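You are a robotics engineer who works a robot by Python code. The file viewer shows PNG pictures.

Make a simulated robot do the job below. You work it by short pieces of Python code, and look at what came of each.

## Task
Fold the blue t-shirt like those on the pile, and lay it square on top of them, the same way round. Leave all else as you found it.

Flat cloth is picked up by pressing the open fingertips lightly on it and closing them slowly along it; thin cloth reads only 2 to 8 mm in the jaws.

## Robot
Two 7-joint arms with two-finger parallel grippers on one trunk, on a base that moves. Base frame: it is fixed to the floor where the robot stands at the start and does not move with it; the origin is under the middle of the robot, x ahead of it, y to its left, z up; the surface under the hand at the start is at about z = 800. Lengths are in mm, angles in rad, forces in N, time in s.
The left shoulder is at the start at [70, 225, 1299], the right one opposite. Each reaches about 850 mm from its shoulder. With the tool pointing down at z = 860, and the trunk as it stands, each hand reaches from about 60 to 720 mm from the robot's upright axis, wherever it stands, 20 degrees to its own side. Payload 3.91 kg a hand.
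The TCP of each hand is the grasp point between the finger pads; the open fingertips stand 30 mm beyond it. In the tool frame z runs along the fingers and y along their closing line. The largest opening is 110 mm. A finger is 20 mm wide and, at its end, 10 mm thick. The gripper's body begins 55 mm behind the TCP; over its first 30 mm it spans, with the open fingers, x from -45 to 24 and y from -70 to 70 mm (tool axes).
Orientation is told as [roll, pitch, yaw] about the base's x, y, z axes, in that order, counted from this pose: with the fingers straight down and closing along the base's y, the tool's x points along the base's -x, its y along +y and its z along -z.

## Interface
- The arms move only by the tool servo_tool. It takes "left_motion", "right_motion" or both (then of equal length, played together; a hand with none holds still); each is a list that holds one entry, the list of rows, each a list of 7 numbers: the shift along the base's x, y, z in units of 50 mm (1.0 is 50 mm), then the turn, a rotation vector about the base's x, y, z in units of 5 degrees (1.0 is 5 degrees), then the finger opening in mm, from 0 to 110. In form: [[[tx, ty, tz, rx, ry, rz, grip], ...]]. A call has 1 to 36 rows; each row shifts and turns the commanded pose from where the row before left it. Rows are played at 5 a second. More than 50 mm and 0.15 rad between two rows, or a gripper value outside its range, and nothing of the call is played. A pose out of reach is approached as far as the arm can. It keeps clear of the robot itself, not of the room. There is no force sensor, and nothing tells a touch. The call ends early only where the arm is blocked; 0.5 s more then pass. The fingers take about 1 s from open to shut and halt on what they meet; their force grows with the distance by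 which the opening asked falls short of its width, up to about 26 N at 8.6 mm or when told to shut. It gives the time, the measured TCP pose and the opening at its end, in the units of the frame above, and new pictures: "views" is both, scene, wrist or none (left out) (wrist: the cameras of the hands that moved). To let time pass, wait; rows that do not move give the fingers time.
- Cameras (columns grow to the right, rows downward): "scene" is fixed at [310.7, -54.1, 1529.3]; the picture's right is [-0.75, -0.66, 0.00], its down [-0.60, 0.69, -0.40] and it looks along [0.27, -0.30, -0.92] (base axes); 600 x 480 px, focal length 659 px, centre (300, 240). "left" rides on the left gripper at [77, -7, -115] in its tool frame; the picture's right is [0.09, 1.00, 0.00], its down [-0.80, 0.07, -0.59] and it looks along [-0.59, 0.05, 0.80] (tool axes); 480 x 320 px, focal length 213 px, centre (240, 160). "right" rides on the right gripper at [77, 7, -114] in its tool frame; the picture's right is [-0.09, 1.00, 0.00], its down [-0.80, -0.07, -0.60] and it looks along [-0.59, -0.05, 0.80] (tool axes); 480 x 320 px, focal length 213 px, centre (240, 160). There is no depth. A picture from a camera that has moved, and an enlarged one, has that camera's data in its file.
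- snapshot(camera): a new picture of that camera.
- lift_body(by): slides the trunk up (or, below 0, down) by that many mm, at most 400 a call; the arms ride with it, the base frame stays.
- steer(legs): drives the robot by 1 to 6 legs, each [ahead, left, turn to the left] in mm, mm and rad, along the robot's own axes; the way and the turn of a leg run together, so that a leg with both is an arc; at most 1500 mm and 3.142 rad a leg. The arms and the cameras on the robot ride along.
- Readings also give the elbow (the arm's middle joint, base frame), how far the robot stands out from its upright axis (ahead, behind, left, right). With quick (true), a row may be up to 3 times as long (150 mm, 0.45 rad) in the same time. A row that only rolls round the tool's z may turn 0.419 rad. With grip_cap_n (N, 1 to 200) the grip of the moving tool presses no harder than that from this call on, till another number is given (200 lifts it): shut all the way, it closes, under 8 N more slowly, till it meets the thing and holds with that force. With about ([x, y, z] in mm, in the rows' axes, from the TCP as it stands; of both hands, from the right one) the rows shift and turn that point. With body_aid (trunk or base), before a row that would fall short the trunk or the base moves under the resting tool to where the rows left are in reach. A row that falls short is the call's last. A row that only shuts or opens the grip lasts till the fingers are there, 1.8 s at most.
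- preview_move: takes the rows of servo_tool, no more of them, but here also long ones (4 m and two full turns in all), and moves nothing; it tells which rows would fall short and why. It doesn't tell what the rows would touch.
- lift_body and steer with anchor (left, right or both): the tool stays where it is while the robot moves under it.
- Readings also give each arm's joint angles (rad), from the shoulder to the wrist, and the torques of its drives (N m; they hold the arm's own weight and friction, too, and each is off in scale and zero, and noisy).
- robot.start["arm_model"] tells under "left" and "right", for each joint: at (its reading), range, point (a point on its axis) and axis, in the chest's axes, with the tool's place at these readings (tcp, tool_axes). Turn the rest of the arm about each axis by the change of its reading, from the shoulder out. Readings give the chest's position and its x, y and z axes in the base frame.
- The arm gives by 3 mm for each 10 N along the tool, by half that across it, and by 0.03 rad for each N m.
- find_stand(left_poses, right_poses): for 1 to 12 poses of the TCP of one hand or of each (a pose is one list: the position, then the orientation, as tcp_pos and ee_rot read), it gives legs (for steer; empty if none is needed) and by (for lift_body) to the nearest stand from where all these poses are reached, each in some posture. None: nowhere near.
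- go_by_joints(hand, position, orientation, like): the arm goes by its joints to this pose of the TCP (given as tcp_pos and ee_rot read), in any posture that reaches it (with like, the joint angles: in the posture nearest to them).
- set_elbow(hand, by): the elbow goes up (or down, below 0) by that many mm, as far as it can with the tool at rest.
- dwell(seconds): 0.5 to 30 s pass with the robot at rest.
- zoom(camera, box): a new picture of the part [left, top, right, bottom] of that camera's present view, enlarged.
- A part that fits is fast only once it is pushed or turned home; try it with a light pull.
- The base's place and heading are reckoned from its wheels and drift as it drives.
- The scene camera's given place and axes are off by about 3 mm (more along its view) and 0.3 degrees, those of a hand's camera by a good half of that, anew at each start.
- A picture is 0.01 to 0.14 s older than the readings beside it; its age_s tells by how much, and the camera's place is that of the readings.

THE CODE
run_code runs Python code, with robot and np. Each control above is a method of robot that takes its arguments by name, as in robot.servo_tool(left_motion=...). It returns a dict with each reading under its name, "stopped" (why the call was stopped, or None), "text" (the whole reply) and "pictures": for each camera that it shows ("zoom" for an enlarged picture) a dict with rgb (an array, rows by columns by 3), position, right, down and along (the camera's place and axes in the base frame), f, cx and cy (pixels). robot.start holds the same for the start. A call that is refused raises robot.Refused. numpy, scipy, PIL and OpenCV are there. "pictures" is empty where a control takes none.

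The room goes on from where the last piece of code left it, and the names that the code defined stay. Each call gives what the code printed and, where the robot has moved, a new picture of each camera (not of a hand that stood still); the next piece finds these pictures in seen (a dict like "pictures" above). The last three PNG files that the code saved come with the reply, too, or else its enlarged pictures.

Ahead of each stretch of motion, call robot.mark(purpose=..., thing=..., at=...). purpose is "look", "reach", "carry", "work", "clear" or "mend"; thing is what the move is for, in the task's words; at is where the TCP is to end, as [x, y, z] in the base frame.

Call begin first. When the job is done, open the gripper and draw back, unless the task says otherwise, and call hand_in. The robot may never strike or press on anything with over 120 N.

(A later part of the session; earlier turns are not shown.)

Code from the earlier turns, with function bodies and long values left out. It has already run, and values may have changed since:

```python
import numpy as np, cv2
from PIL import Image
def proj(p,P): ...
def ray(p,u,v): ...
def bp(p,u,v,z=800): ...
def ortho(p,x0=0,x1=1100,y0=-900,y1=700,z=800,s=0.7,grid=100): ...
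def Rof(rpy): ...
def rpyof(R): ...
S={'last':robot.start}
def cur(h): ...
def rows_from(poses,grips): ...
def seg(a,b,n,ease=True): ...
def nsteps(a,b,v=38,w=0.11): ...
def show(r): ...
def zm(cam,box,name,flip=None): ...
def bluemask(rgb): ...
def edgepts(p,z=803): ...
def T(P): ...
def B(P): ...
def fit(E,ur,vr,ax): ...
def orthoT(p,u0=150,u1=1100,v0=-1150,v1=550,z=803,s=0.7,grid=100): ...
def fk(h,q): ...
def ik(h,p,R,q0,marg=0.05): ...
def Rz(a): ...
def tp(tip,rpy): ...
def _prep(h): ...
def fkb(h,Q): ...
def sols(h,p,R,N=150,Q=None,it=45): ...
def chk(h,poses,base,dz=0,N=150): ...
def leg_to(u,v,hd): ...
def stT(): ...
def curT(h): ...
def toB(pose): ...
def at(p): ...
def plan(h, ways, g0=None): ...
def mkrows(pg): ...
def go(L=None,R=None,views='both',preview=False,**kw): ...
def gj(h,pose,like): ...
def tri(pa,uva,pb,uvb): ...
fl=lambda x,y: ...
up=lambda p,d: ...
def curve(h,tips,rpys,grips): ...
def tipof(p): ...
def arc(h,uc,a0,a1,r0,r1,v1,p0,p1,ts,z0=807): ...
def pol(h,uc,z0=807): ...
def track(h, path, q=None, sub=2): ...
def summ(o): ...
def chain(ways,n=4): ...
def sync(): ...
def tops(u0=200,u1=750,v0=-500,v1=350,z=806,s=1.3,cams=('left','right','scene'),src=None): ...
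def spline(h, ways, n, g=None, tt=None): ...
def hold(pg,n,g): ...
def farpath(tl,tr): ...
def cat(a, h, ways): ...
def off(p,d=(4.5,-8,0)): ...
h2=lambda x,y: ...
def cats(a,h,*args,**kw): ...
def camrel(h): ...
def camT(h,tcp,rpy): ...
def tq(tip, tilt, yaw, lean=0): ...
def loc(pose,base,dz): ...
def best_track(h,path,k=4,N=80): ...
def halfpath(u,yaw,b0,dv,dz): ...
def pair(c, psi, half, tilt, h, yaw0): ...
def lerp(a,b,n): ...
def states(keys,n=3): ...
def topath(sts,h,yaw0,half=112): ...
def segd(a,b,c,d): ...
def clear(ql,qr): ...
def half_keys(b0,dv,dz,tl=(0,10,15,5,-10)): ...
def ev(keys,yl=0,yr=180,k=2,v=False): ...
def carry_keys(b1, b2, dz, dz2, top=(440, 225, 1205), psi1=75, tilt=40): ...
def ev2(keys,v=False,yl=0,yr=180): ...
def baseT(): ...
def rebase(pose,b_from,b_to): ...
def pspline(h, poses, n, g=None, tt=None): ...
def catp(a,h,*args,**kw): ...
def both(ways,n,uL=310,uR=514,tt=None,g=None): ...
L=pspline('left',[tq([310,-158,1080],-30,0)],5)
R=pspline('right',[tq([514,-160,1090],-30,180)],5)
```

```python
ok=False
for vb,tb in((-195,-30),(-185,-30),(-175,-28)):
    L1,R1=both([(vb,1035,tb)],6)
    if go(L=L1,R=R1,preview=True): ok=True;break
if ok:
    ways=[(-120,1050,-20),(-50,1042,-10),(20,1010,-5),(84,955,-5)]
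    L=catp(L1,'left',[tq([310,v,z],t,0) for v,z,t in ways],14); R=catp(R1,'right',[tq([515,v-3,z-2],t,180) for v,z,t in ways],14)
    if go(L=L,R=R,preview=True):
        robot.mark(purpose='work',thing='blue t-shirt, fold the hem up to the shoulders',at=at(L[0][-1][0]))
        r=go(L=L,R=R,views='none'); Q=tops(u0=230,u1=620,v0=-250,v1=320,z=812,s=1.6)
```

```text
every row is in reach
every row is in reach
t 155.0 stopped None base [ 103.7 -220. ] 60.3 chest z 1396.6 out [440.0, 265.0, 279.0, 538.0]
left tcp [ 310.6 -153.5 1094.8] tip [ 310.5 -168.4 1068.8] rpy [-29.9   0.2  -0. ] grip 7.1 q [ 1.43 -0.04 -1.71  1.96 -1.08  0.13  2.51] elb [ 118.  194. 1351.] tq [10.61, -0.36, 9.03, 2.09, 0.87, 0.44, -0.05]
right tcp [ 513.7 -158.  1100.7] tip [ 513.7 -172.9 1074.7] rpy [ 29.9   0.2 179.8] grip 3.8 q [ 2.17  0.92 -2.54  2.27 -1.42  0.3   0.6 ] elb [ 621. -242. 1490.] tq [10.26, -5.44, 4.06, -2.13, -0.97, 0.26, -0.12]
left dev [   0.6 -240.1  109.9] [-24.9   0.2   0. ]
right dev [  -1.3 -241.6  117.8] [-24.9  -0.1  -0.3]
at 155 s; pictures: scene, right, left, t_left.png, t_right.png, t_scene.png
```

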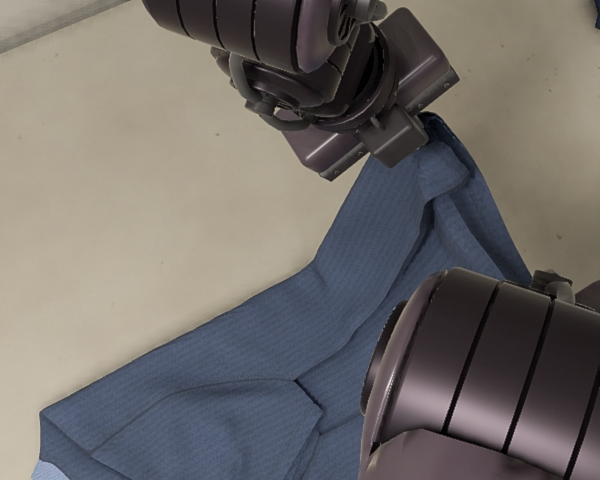

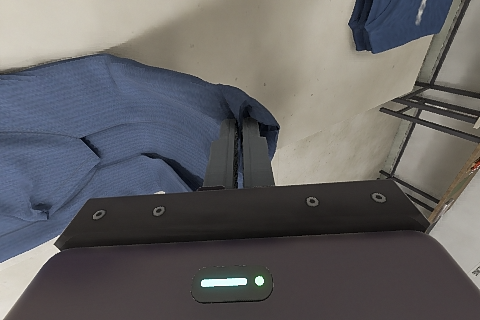

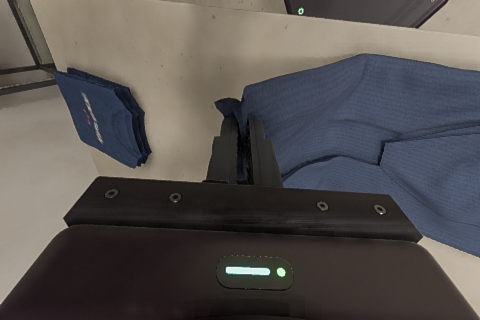

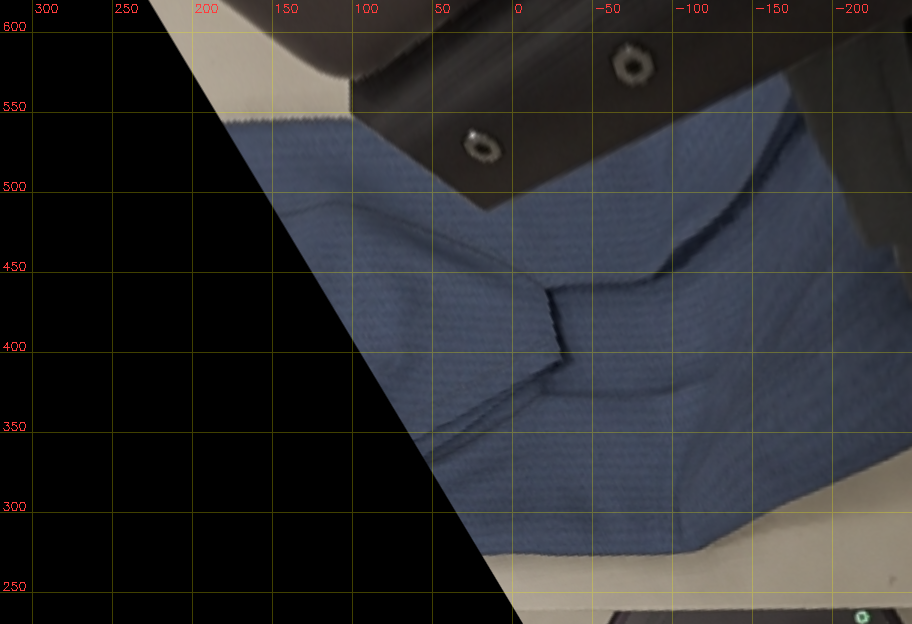

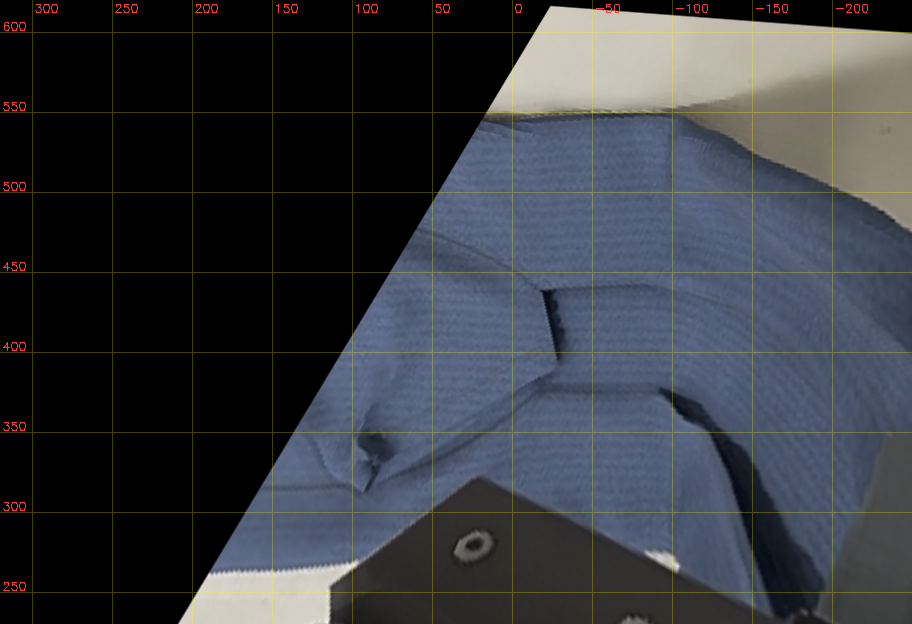

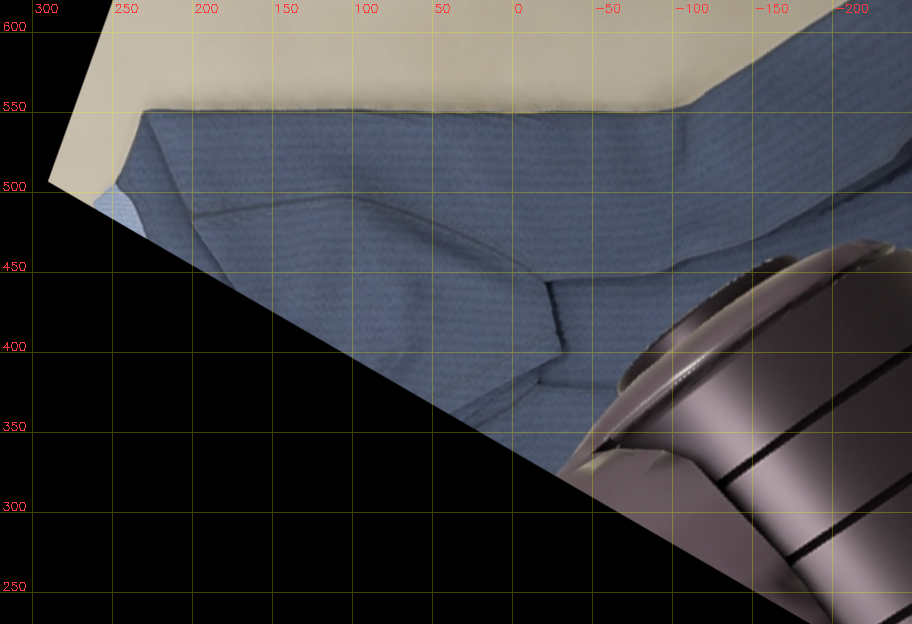

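```python
print(r['text']); sync()
ways=[(-120,1064,-22),(-50,1050,-12),(20,1014,-5),(84,957,-5)]
L=pspline('left',[tq([310,v,z],t,0) for v,z,t in ways],14); R=pspline('right',[tq([515,v-2,z],t,180) for v,z,t in ways],14)
go(L=L,R=R,preview=True)
```

```text
time: 155.0
left_tcp_pos: [245.4, -244.5, 1094.8]
left_ee_rot: [-0.521, 0.004, -0.325]
left_grip_width: 7.1
left_joint angles: [1.429, -0.035, -1.71, 1.963, -1.08, 0.127, 2.508]
left_joint torques: [10.61, -0.36, 9.03, 2.09, 0.87, 0.44, -0.05]
left_elbow: [174.1, 146.5, 1351.2]
left hand out of reach, approached as far as the arm can: row 2 (row 2: the arm would meet the robot's body; short by 4.0 mm and 0.0 rad)
right_tcp_pos: [436.5, -313.6, 1100.7]
right_ee_rot: [0.521, 0.003, 2.813]
right_grip_width: 3.8
right_joint angles: [2.175, 0.922, -2.536, 2.271, -1.422, 0.298, 0.599]
right_joint torques: [10.26, -5.44, 4.06, -2.13, -0.97, 0.26, -0.12]
right_elbow: [511.2, -427.8, 1490.5]
left joints allow a turn about the tool's z of: [4.538, 0.0]
right joints allow a turn about the tool's z of: [2.269, -3.491]
trunk travel left (down, up): [-891.0, 49.0]
robot x, y, heading: [28.1, -241.6, 0.727]
stands out: [440.0, 265.0, 279.0, 538.0]
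chest position: [36.4, -243.3, 1396.6]
chest axes: [[0.7454, 0.6666, -0.0033], [-0.6666, 0.7454, 0.0022], [0.0039, 0.0006, 1.0]]
every row is in reach
at 155 s; pictures: scene
```

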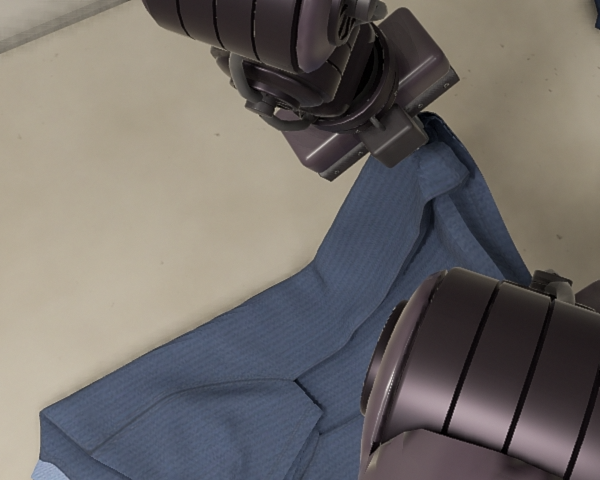

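```python
robot.mark(purpose='work',thing='blue t-shirt, fold the hem up to the shoulders',at=at(L[0][-1][0]))
r=go(L=L,R=R,views='none'); print([l for l in r['text'].split('\n') if 'reach' in l]); Q=tops(u0=230,u1=620,v0=-250,v1=320,z=812,s=1.6)
```

```text
t 159.3 stopped None base [ 103.7 -220. ] 60.3 chest z 1394.5 out [538.0, 265.0, 314.0, 455.0]
left tcp [305.9  89.6 987.1] tip [306.1  87.  957.2] rpy [-5.1 -0.4  0. ] grip 6.7 q [ 1.53  0.15 -2.01  1.71 -1.08 -0.02  2.06] elb [  72.  224. 1377.] tq [14.92, -0.01, 8.4, 1.12, 0.04, 0.12, -0.08]
right tcp [513.8  87.6 987.4] tip [513.7  84.7 957.5] rpy [   5.4   -0.2 -179.8] grip 3.3 q [ 1.66  0.57 -2.19  1.61 -1.07  0.09  0.5 ] elb [ 596. -119. 1407.] tq [16.46, -1.56, 5.74, -3.16, -0.25, -0.06, -0.21]
left dev [-4.1  3.   0.2] [-0.1 -0.4  0. ]
right dev [-1.2  2.9  0.5] [-0.4  0.2  0.2]
[]
at 159 s; pictures: scene, right, left, t_left.png, t_right.png, t_scene.png
```

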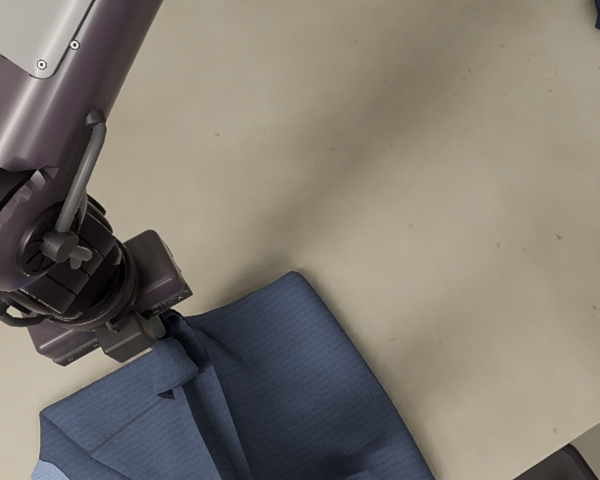

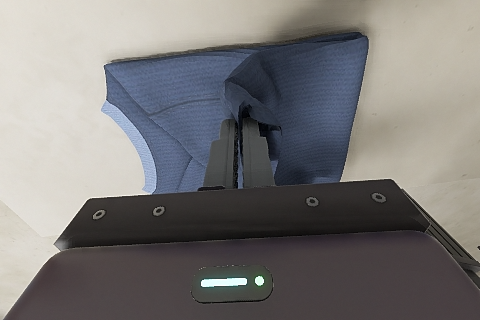

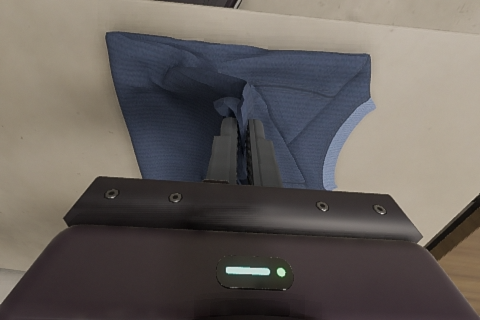

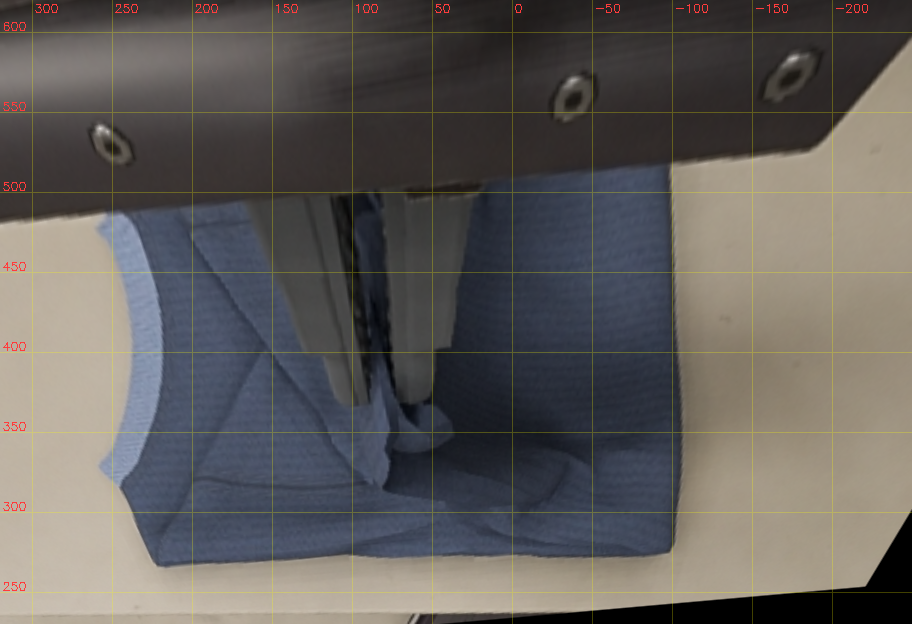

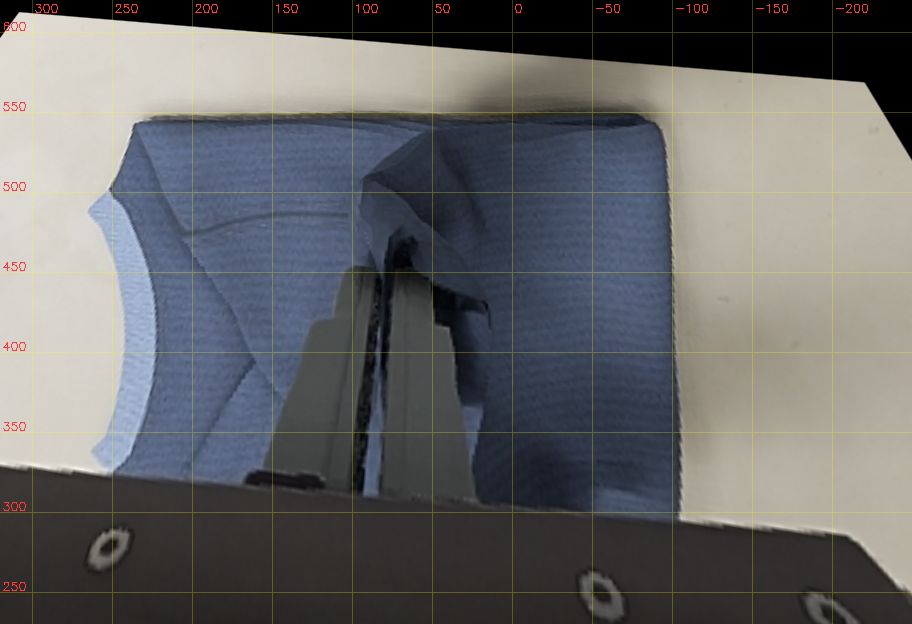

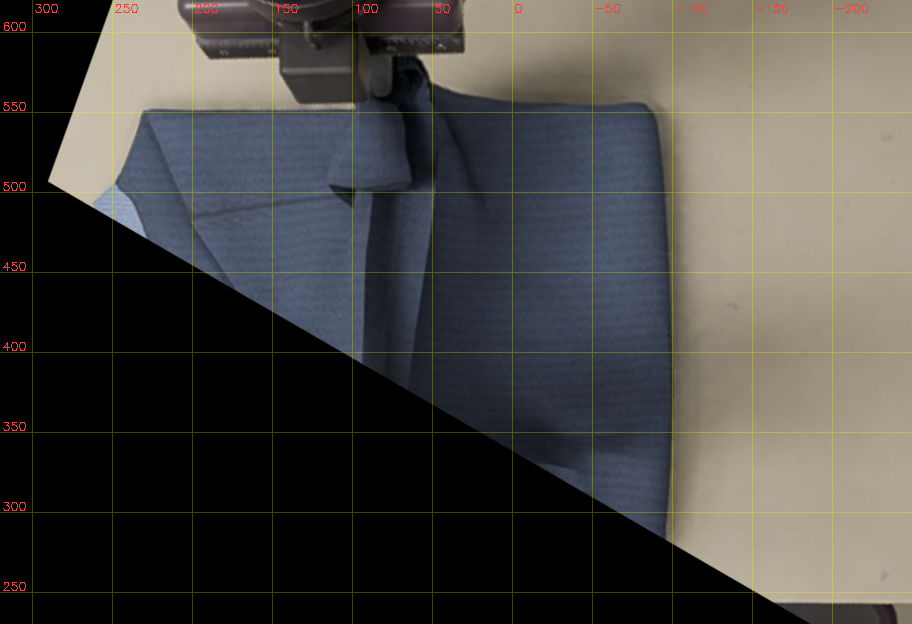

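```python
ways=[(125,895,-14),(150,836,-26)]
L=pspline('left',[tq([307,v,z],t,0) for v,z,t in ways],8); R=pspline('right',[tq([513,v-3,z],t,180) for v,z,t in ways],8)
if go(L=L,R=R,preview=True):
    robot.mark(purpose='work',thing='blue t-shirt, lay the hem on the shoulders',at=at(L[0][-1][0]))
    r=go(L=L,R=R,views='none'); print([l for l in r['text'].split('\n') if 'reach' in l]); Q=tops(u0=230,u1=620,v0=-250,v1=320,z=815,s=1.6)
```

```text
right hand would fall short: row 7, 8 (row 7: joint 3 at its end (1 is at the shoulder); short by 17.0 mm and 0.052 rad; another posture of the arm reaches the last pose; with body_aid the robot looks for a place from which the rows are in reach)
at 159 s; pictures: scene
```

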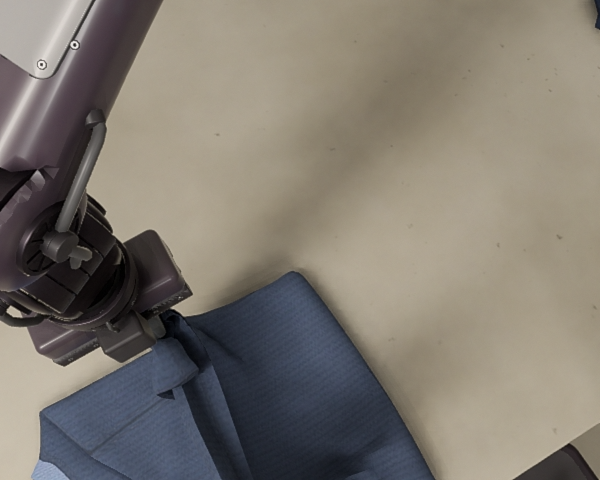

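```python
robot.mark(purpose='work',thing='blue t-shirt, lay the hem on the shoulders',at=at(L[0][-1][0]))
r=robot.steer(legs=[leg_to(108,-125,60.3)],anchor='both'); S['last']=r; stT(); sync()
L=pspline('left',[tq([307,v,z],t,0) for v,z,t in ways],8); R=pspline('right',[tq([513,v-3,z],t,180) for v,z,t in ways],8)
if go(L=L,R=R,preview=True):
    r=go(L=L,R=R,views='none'); print([l for l in r['text'].split('\n') if 'reach' in l]); Q=tops(u0=230,u1=620,v0=-250,v1=320,z=815,s=1.6)
```

```text
t 162.3 stopped None base [ 110.8 -127.4] 60.5 chest z 1394.0 out [468.0, 265.0, 286.0, 518.0]
left tcp [306.6  86.5 987.2] tip [306.8  83.8 957.3] rpy [-5.2 -0.3  0.1] grip 6.7 q [ 1.48 -0.   -1.99  1.82 -1.12 -0.13  2.31] elb [ 114.  291. 1362.] tq [12.74, -0.16, 8.17, 2.04, 0.04, 0.15, 0.03]
right tcp [513.9  85.7 986.7] tip [513.8  82.9 956.8] rpy [   5.4   -0.2 -179.8] grip 3.3 q [ 1.71  0.83 -2.26  1.94 -1.06 -0.07  0.52] elb [ 630.  -98. 1412.] tq [13.42, -1.49, 5.2, -1.38, -0.3, -0.24, -0.15]
every row is in reach
t 164.4 stopped None base [ 110.8 -127.3] 60.5 chest z 1396.9 out [590.0, 265.0, 312.0, 338.0]
left tcp [307.7 161.7 862.5] tip [307.7 148.5 835.6] rpy [-26.1  -0.2  -0.1] grip 6.7 q [ 1.23  0.09 -2.14  1.24 -0.83  0.3   1.72] elb [  79.  292. 1286.] tq [15.01, -0.64, 7.14, 1.56, 0.04, 0.49, 0.07]
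right tcp [512.  160.9 864.8] tip [512.1 148.  837.7] rpy [  25.5    0.2 -180. ] grip 3.3 q [ 1.25  0.16 -2.23  0.85 -1.26  0.31  0.25] elb [ 505.   50. 1294.] tq [18.28, -0.87, 2.52, -3.69, -0.87, -0.02, -0.18]
left dev [ 0.7 -1.5 -0.5] [-0.1 -0.2 -0.1]
right dev [-1.   0.8  1.8] [ 0.5 -0.2  0. ]
[]
at 165 s; pictures: scene, right, left, t_left.png, t_right.png, t_scene.png
```

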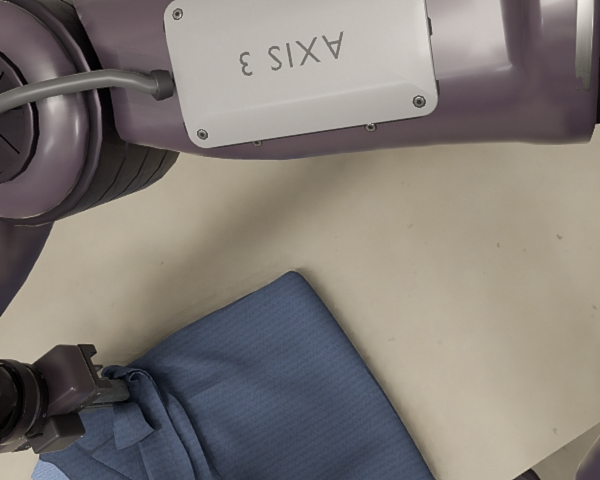

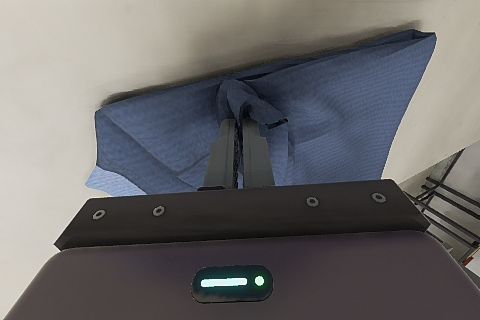

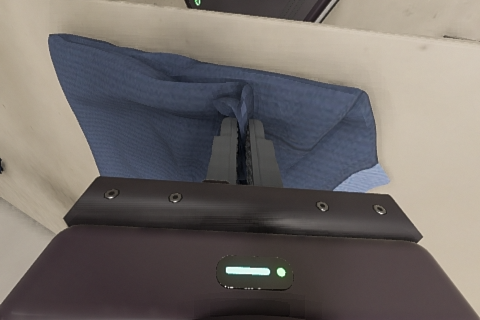

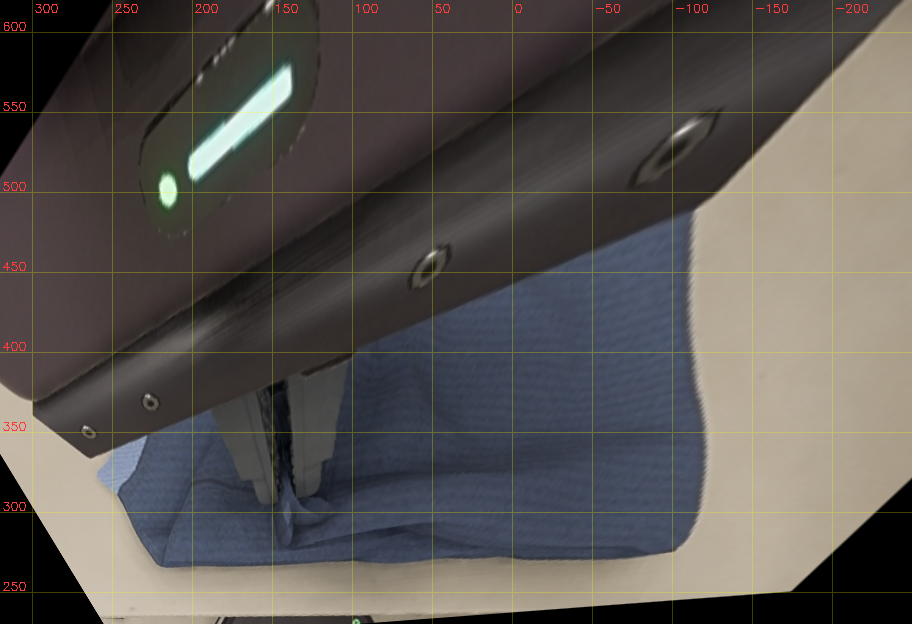

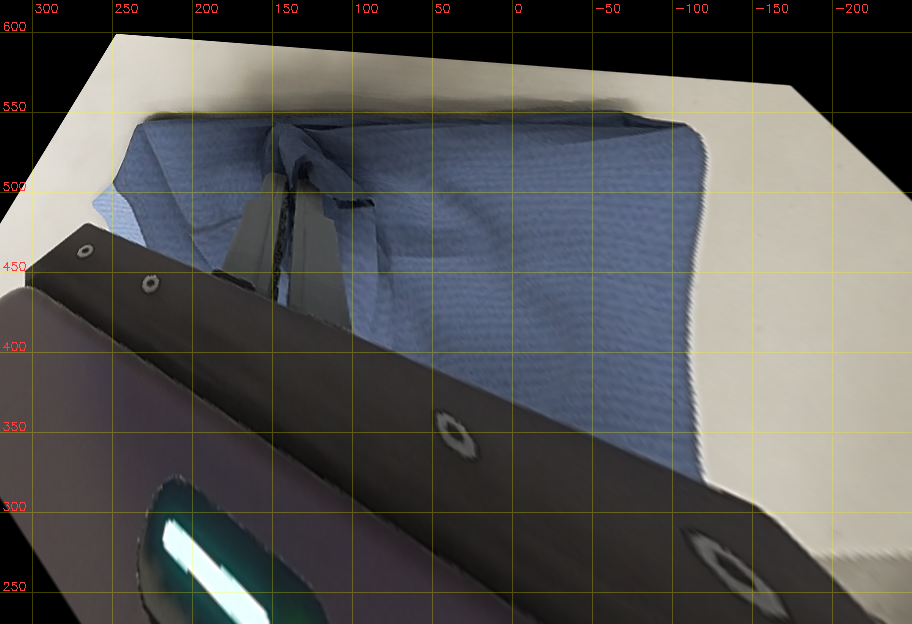

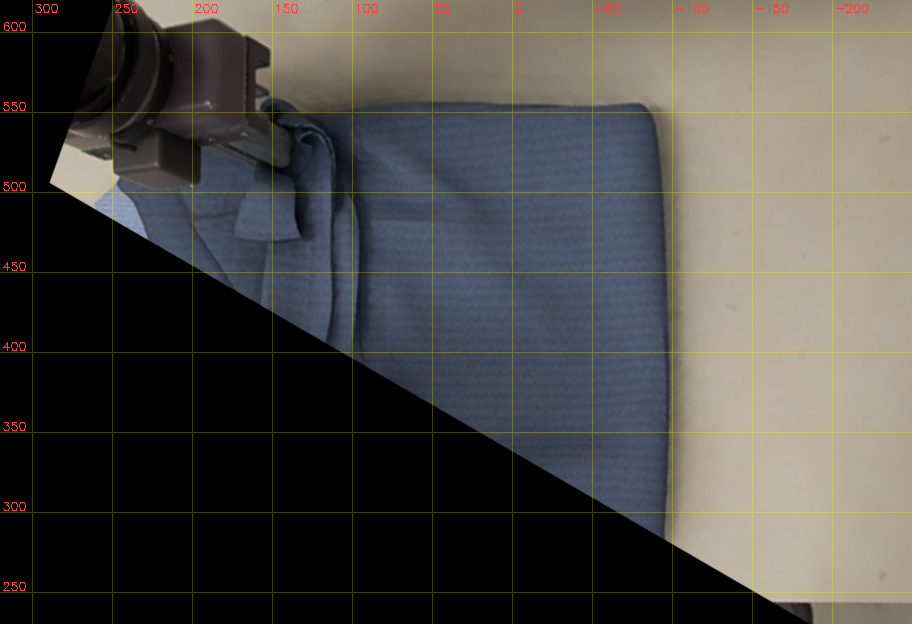

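```python
ZG=zm('scene',[70,350,230,478],'z1.png'); ZH=zm('right',[190,60,340,160],'z2.png'); ZI=zm('left',[150,55,300,155],'z3.png')
```

```text
at 165 s; pictures: z1.png, z2.png, z3.png
```

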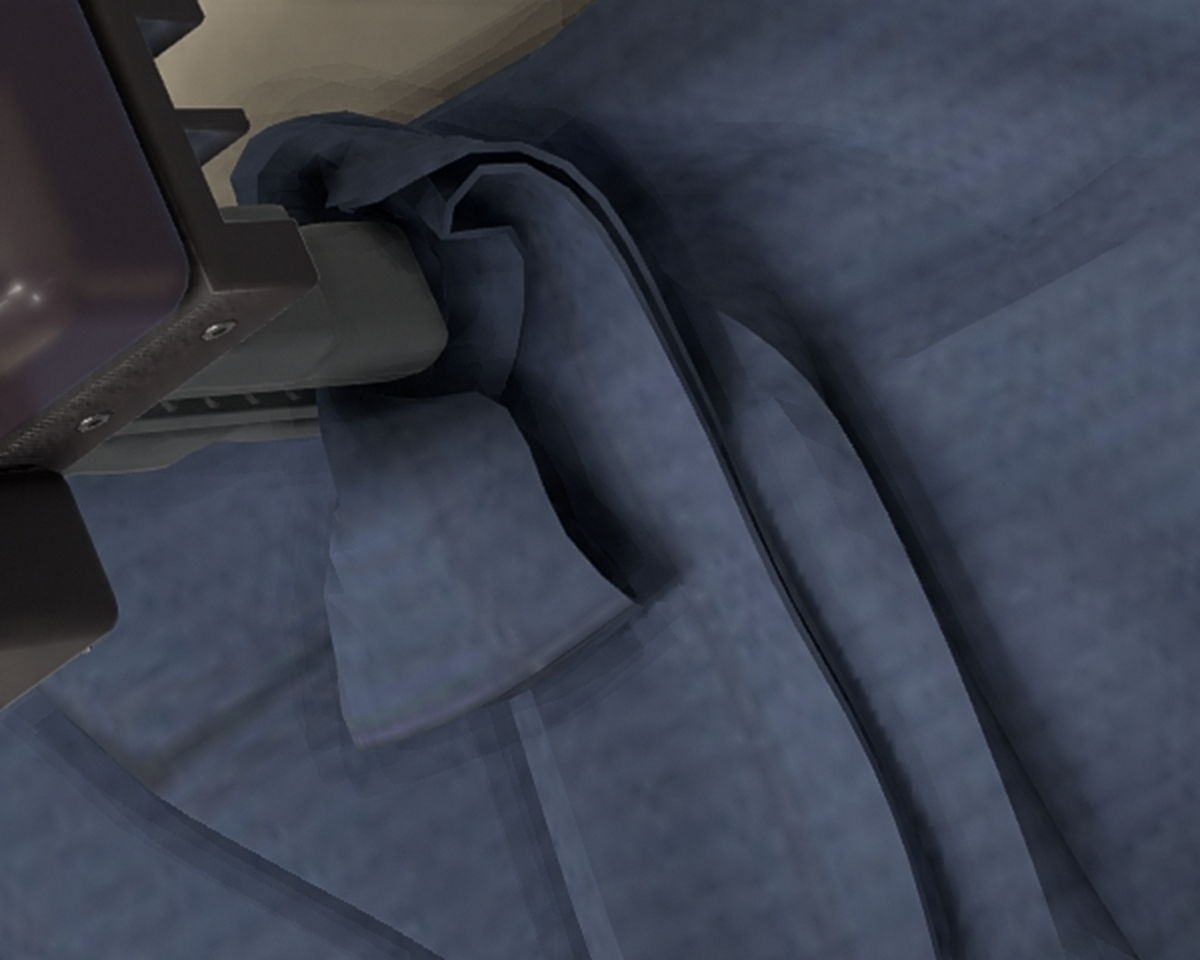

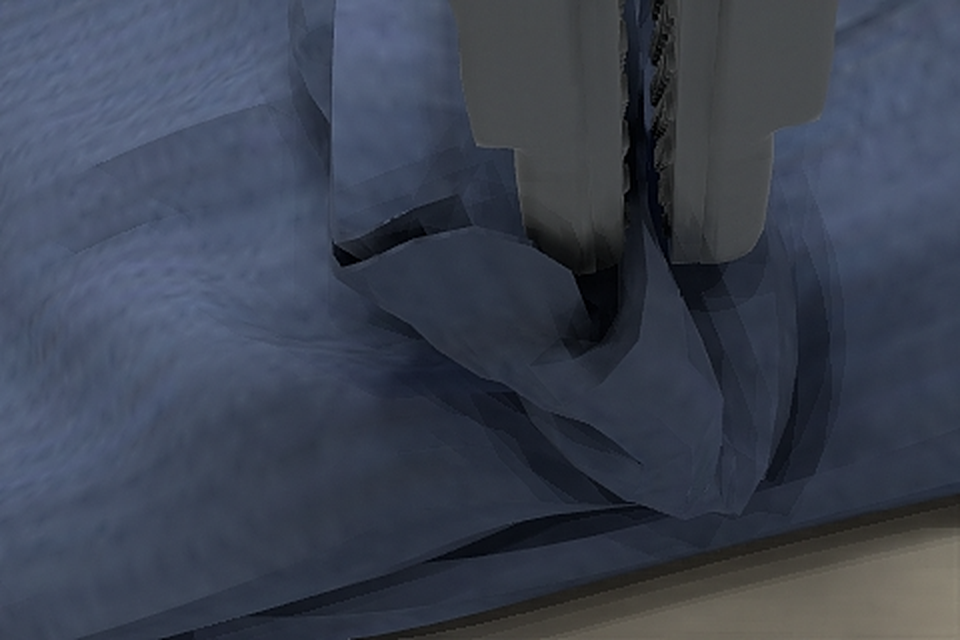

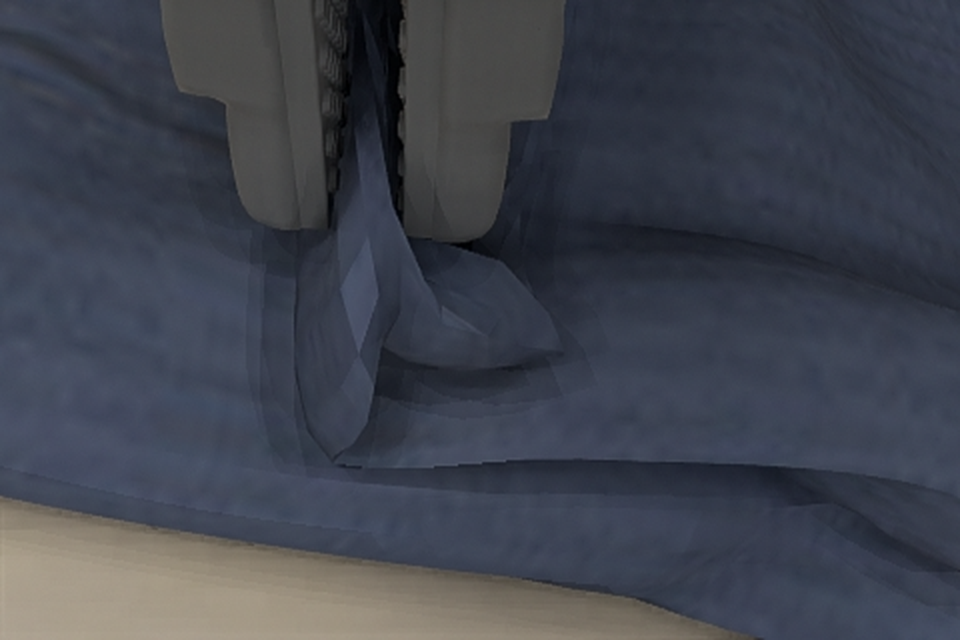

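```python
tt=[0,.35,.65,1]
L=pspline('left',[tq([307,151,838],-24,0),tq([312,152,878],-12,0),tq([325,100,885],-3,0)],11,g=[34,34,8],tt=tt)
R=pspline('right',[tq([513,149,839],-24,180),tq([508,150,880],-12,180),tq([495,95,885],-3,180)],11,g=[30,30,8],tt=tt)
if go(L=L,R=R,preview=True):
    robot.mark(purpose='clear',thing='blue t-shirt, hem',at=at(L[0][-1][0]))
    r=go(L=L,R=R,views='none'); Q=tops(u0=230,u1=620,v0=-150,v1=320,z=828,s=2)
```

```text
every row is in reach
t 167.6 stopped None base [ 110.8 -127.3] 60.5 chest z 1393.0 out [469.0, 265.0, 283.0, 504.0]
left tcp [324.2  99.4 915. ] tip [324.3  97.8 885. ] rpy [-3.  -0.1  0.1] grip 7.7 q [ 1.35 -0.08 -2.09  1.57 -1.03 -0.18  2.17] elb [ 128.  272. 1320.] tq [12.18, -1.37, 8.08, 2.11, 0.01, 0.2, -0.11]
right tcp [493.7  94.9 915.1] tip [493.7  93.3 885.1] rpy [   3.    -0.1 -179.8] grip 8.1 q [ 1.44  0.77 -2.16  1.79 -0.96 -0.21  0.46] elb [ 622.  -82. 1353.] tq [13.96, -0.41, 5.1, -0.93, -0.23, -0.04, -0.21]
left dev [-0.8 -2.2  0. ] [-0.  -0.1  0.1]
right dev [-1.3 -1.6  0.1] [-0.   0.1  0.2]
at 168 s; pictures: scene, right, left, t_left.png, t_right.png, t_scene.png
```

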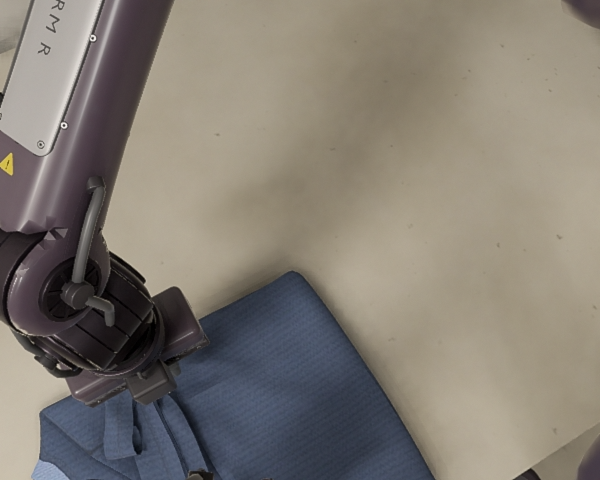

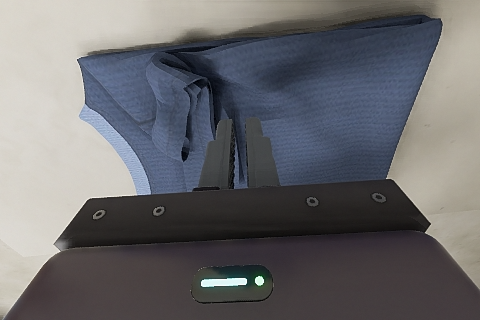

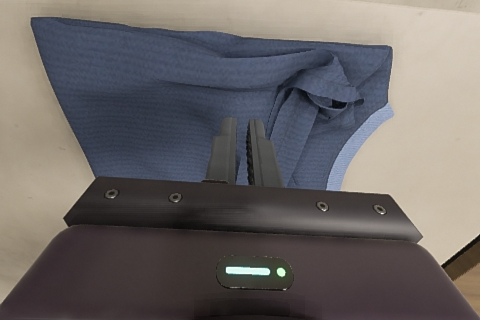

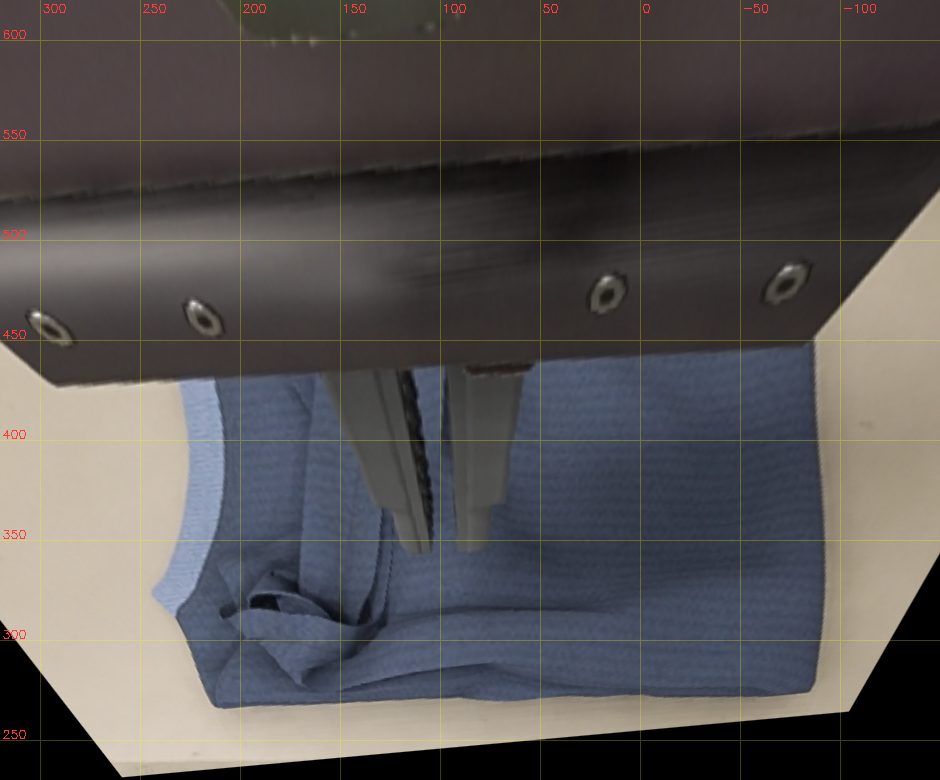

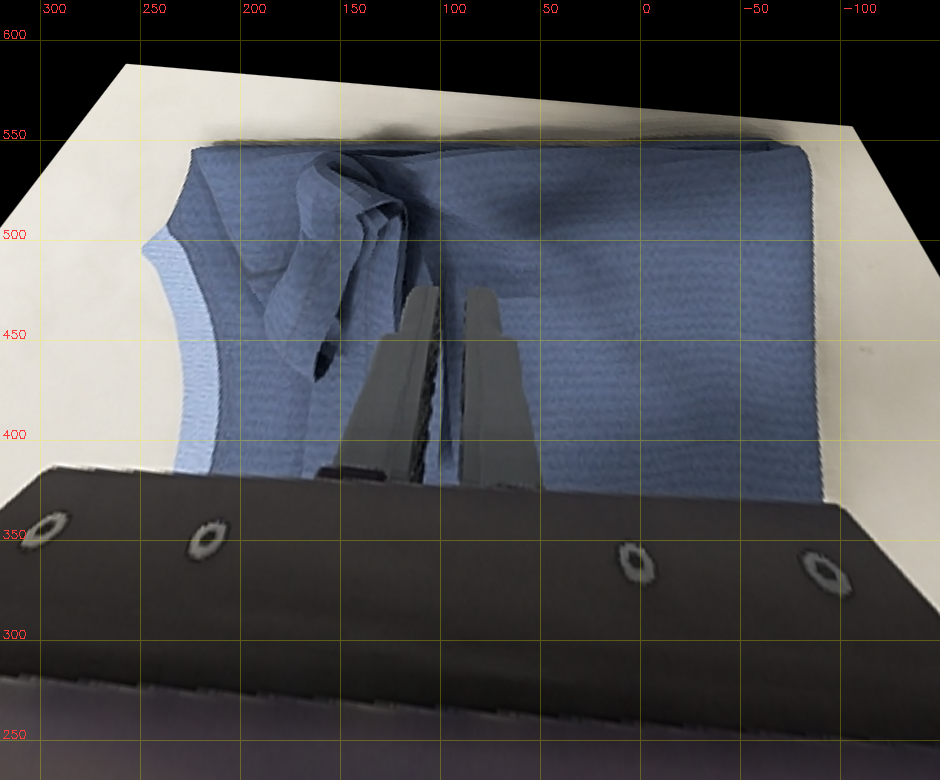

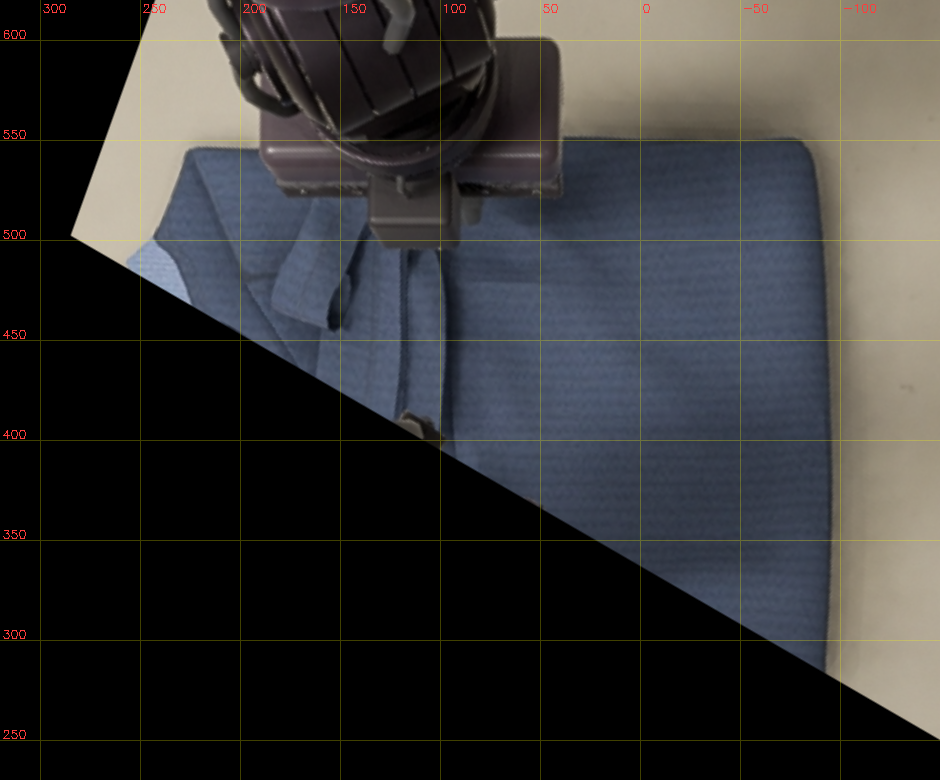

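```python
ZH2=zm('right',[125,40,290,150],'z2.png'); ZI2=zm('left',[235,40,400,150],'z3.png'); ZG2=zm('scene',[70,350,230,478],'z1.png')
```

```text
at 168 s; pictures: z2.png, z3.png, z1.png
```

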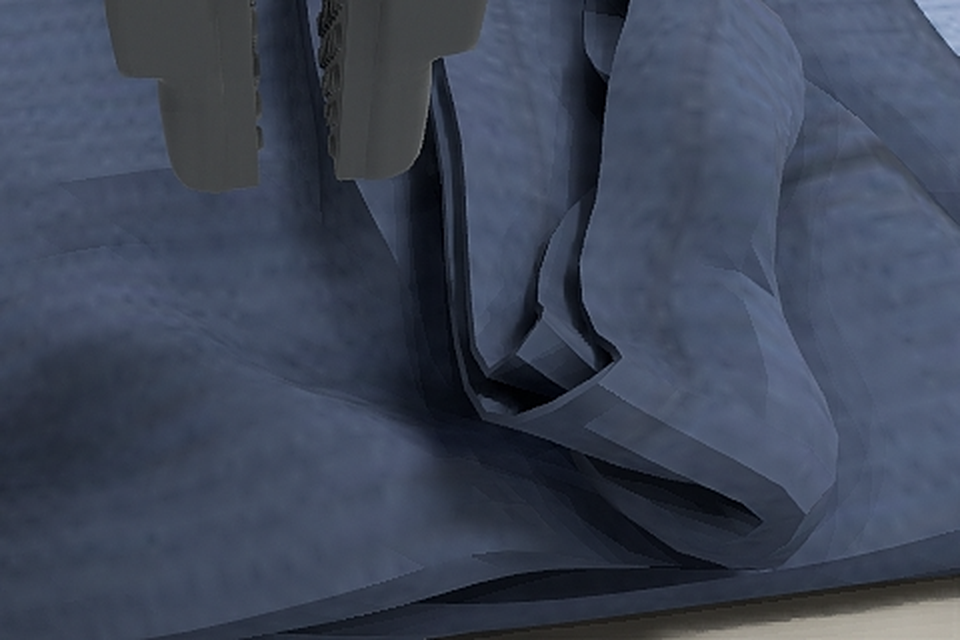

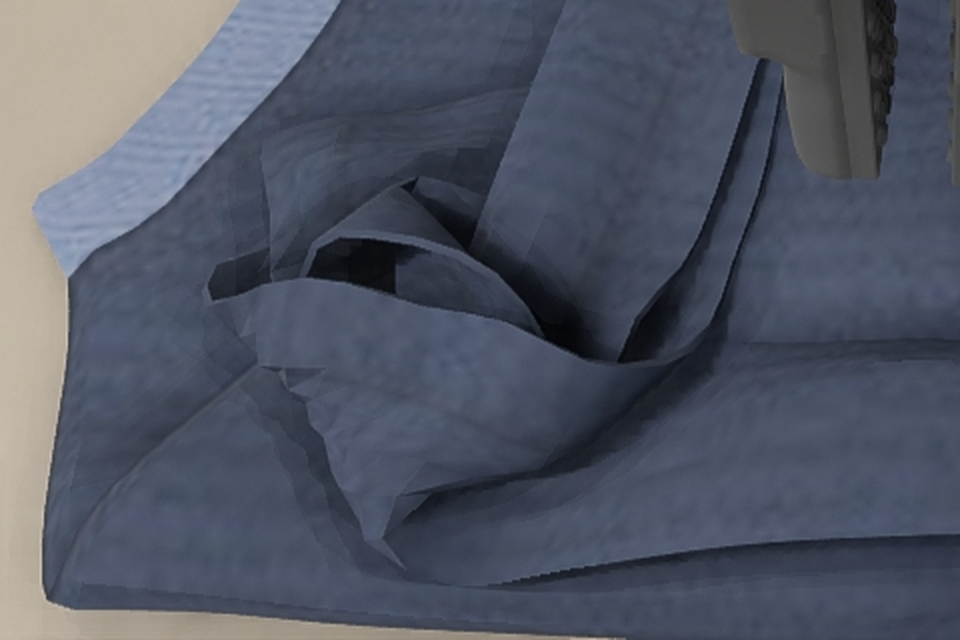

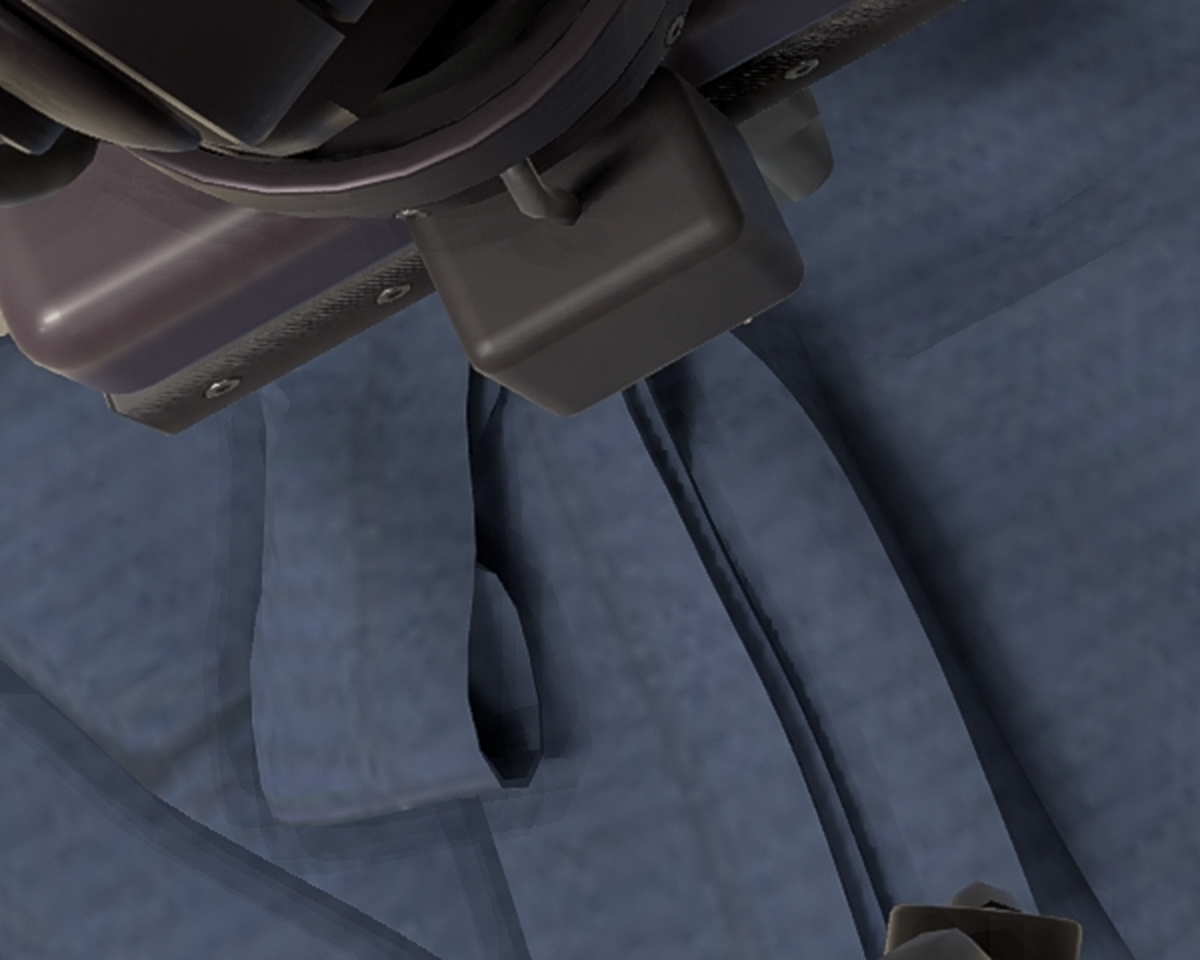

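```python
def stereo_z(pa,pb,u,v,zs=np.arange(800,860,1.5),half=14,s=1.0):
    best=[]
    for z in zs:
        A=orthoT(pa,u-half,u+half,v-half,v+half,z,2,0).astype(float).sum(2); Bm=orthoT(pb,u-half,u+half,v-half,v+half,z,2,0).astype(float).sum(2)
        A-=A.mean();Bm-=Bm.mean(); best.append((A*Bm).sum()/np.sqrt((A*A).sum()*(Bm*Bm).sum()+1e-9))
    i=int(np.argmax(best)); return zs[i],round(best[i],2)
print('flap corner',tri(ZG2,h2(505,785),Q['right'],(184.5,161)))
print('shoulder point',tri(ZG2,h2(152,790),ZH2,fl(905,170)))
print('wrinkle end',tri(ZG2,h2(905,358),ZH2,fl(62,183)))
print('near ridge (left cam, two poses)',stereo_z(ZI,Q['left'],290,85),stereo_z(ZI,Q['left'],305,70))
```

```text
flap corner (array([449.7, 151.5, 855.8]), 0.1)
shoulder point (array([481.5, 200.6, 819.7]), 1.7)
wrinkle end (array([478.8,  69.4, 851. ]), 13.6)
near ridge (left cam, two poses) (np.float64(807.5), np.float64(0.76)) (np.float64(830.0), np.float64(0.91))
at 168 s; pictures: none, as the robot has not moved
```

```python
L=pspline('left',[tq([322,100,832],0,0)],5,g=8); R=pspline('right',[tq([503,88,835],0,180)],5,g=8)
L=catp(L,'left',[tq([320,145,832],0,0),tq([316,185,831],0,0),tq([312,222,826],0,0)],12); R=catp(R,'right',[tq([504,135,835],0,180),tq([506,180,833],0,180),tq([508,224,827],0,180)],12)
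L=catp(L,'left',[tq([310,226,850],0,0),tq([305,205,885],0,0)],5,g=[14,50]); R=catp(R,'right',[tq([510,228,850],0,180),tq([512,205,885],0,180)],5,g=[14,50])
if go(L=L,R=R,preview=True):
    robot.mark(purpose='work',thing='blue t-shirt, smooth the hem out',at=at(L[0][-1][0]))
    r=go(L=L,R=R,views='none'); print([l for l in r['text'].split('\n') if 'reach' in l]); Q=tops(u0=230,u1=620,v0=-150,v1=320,z=820,s=2)
```

```text
every row is in reach
t 173.0 stopped None base [ 110.8 -127.3] 60.5 chest z 1395.0 out [547.0, 265.0, 311.0, 450.0]
left tcp [304.2 203.2 914.3] tip [304.2 203.4 884.3] rpy [ 0.2 -0.1  0.1] grip 50.0 q [ 1.38  0.12 -2.08  1.54 -1.03 -0.18  1.94] elb [  79.  306. 1326.] tq [14.12, -0.97, 7.28, 1.14, -0.03, 0.19, -0.05]
right tcp [511.3 202.8 915. ] tip [511.4 202.8 885. ] rpy [  -0.1    0.1 -179.9] grip 49.8 q [ 1.38  0.56 -2.02  1.43 -1.   -0.09  0.36] elb [ 596.  -26. 1335.] tq [16.9, -0.16, 5.59, -1.84, 0.01, -0.2, -0.19]
left dev [-0.8 -1.8 -0.7] [ 0.2 -0.1  0.1]
right dev [-0.7 -2.2  0. ] [ 0.1 -0.1  0.1]
[]
at 173 s; pictures: scene, right, left, t_left.png, t_right.png, t_scene.png
```

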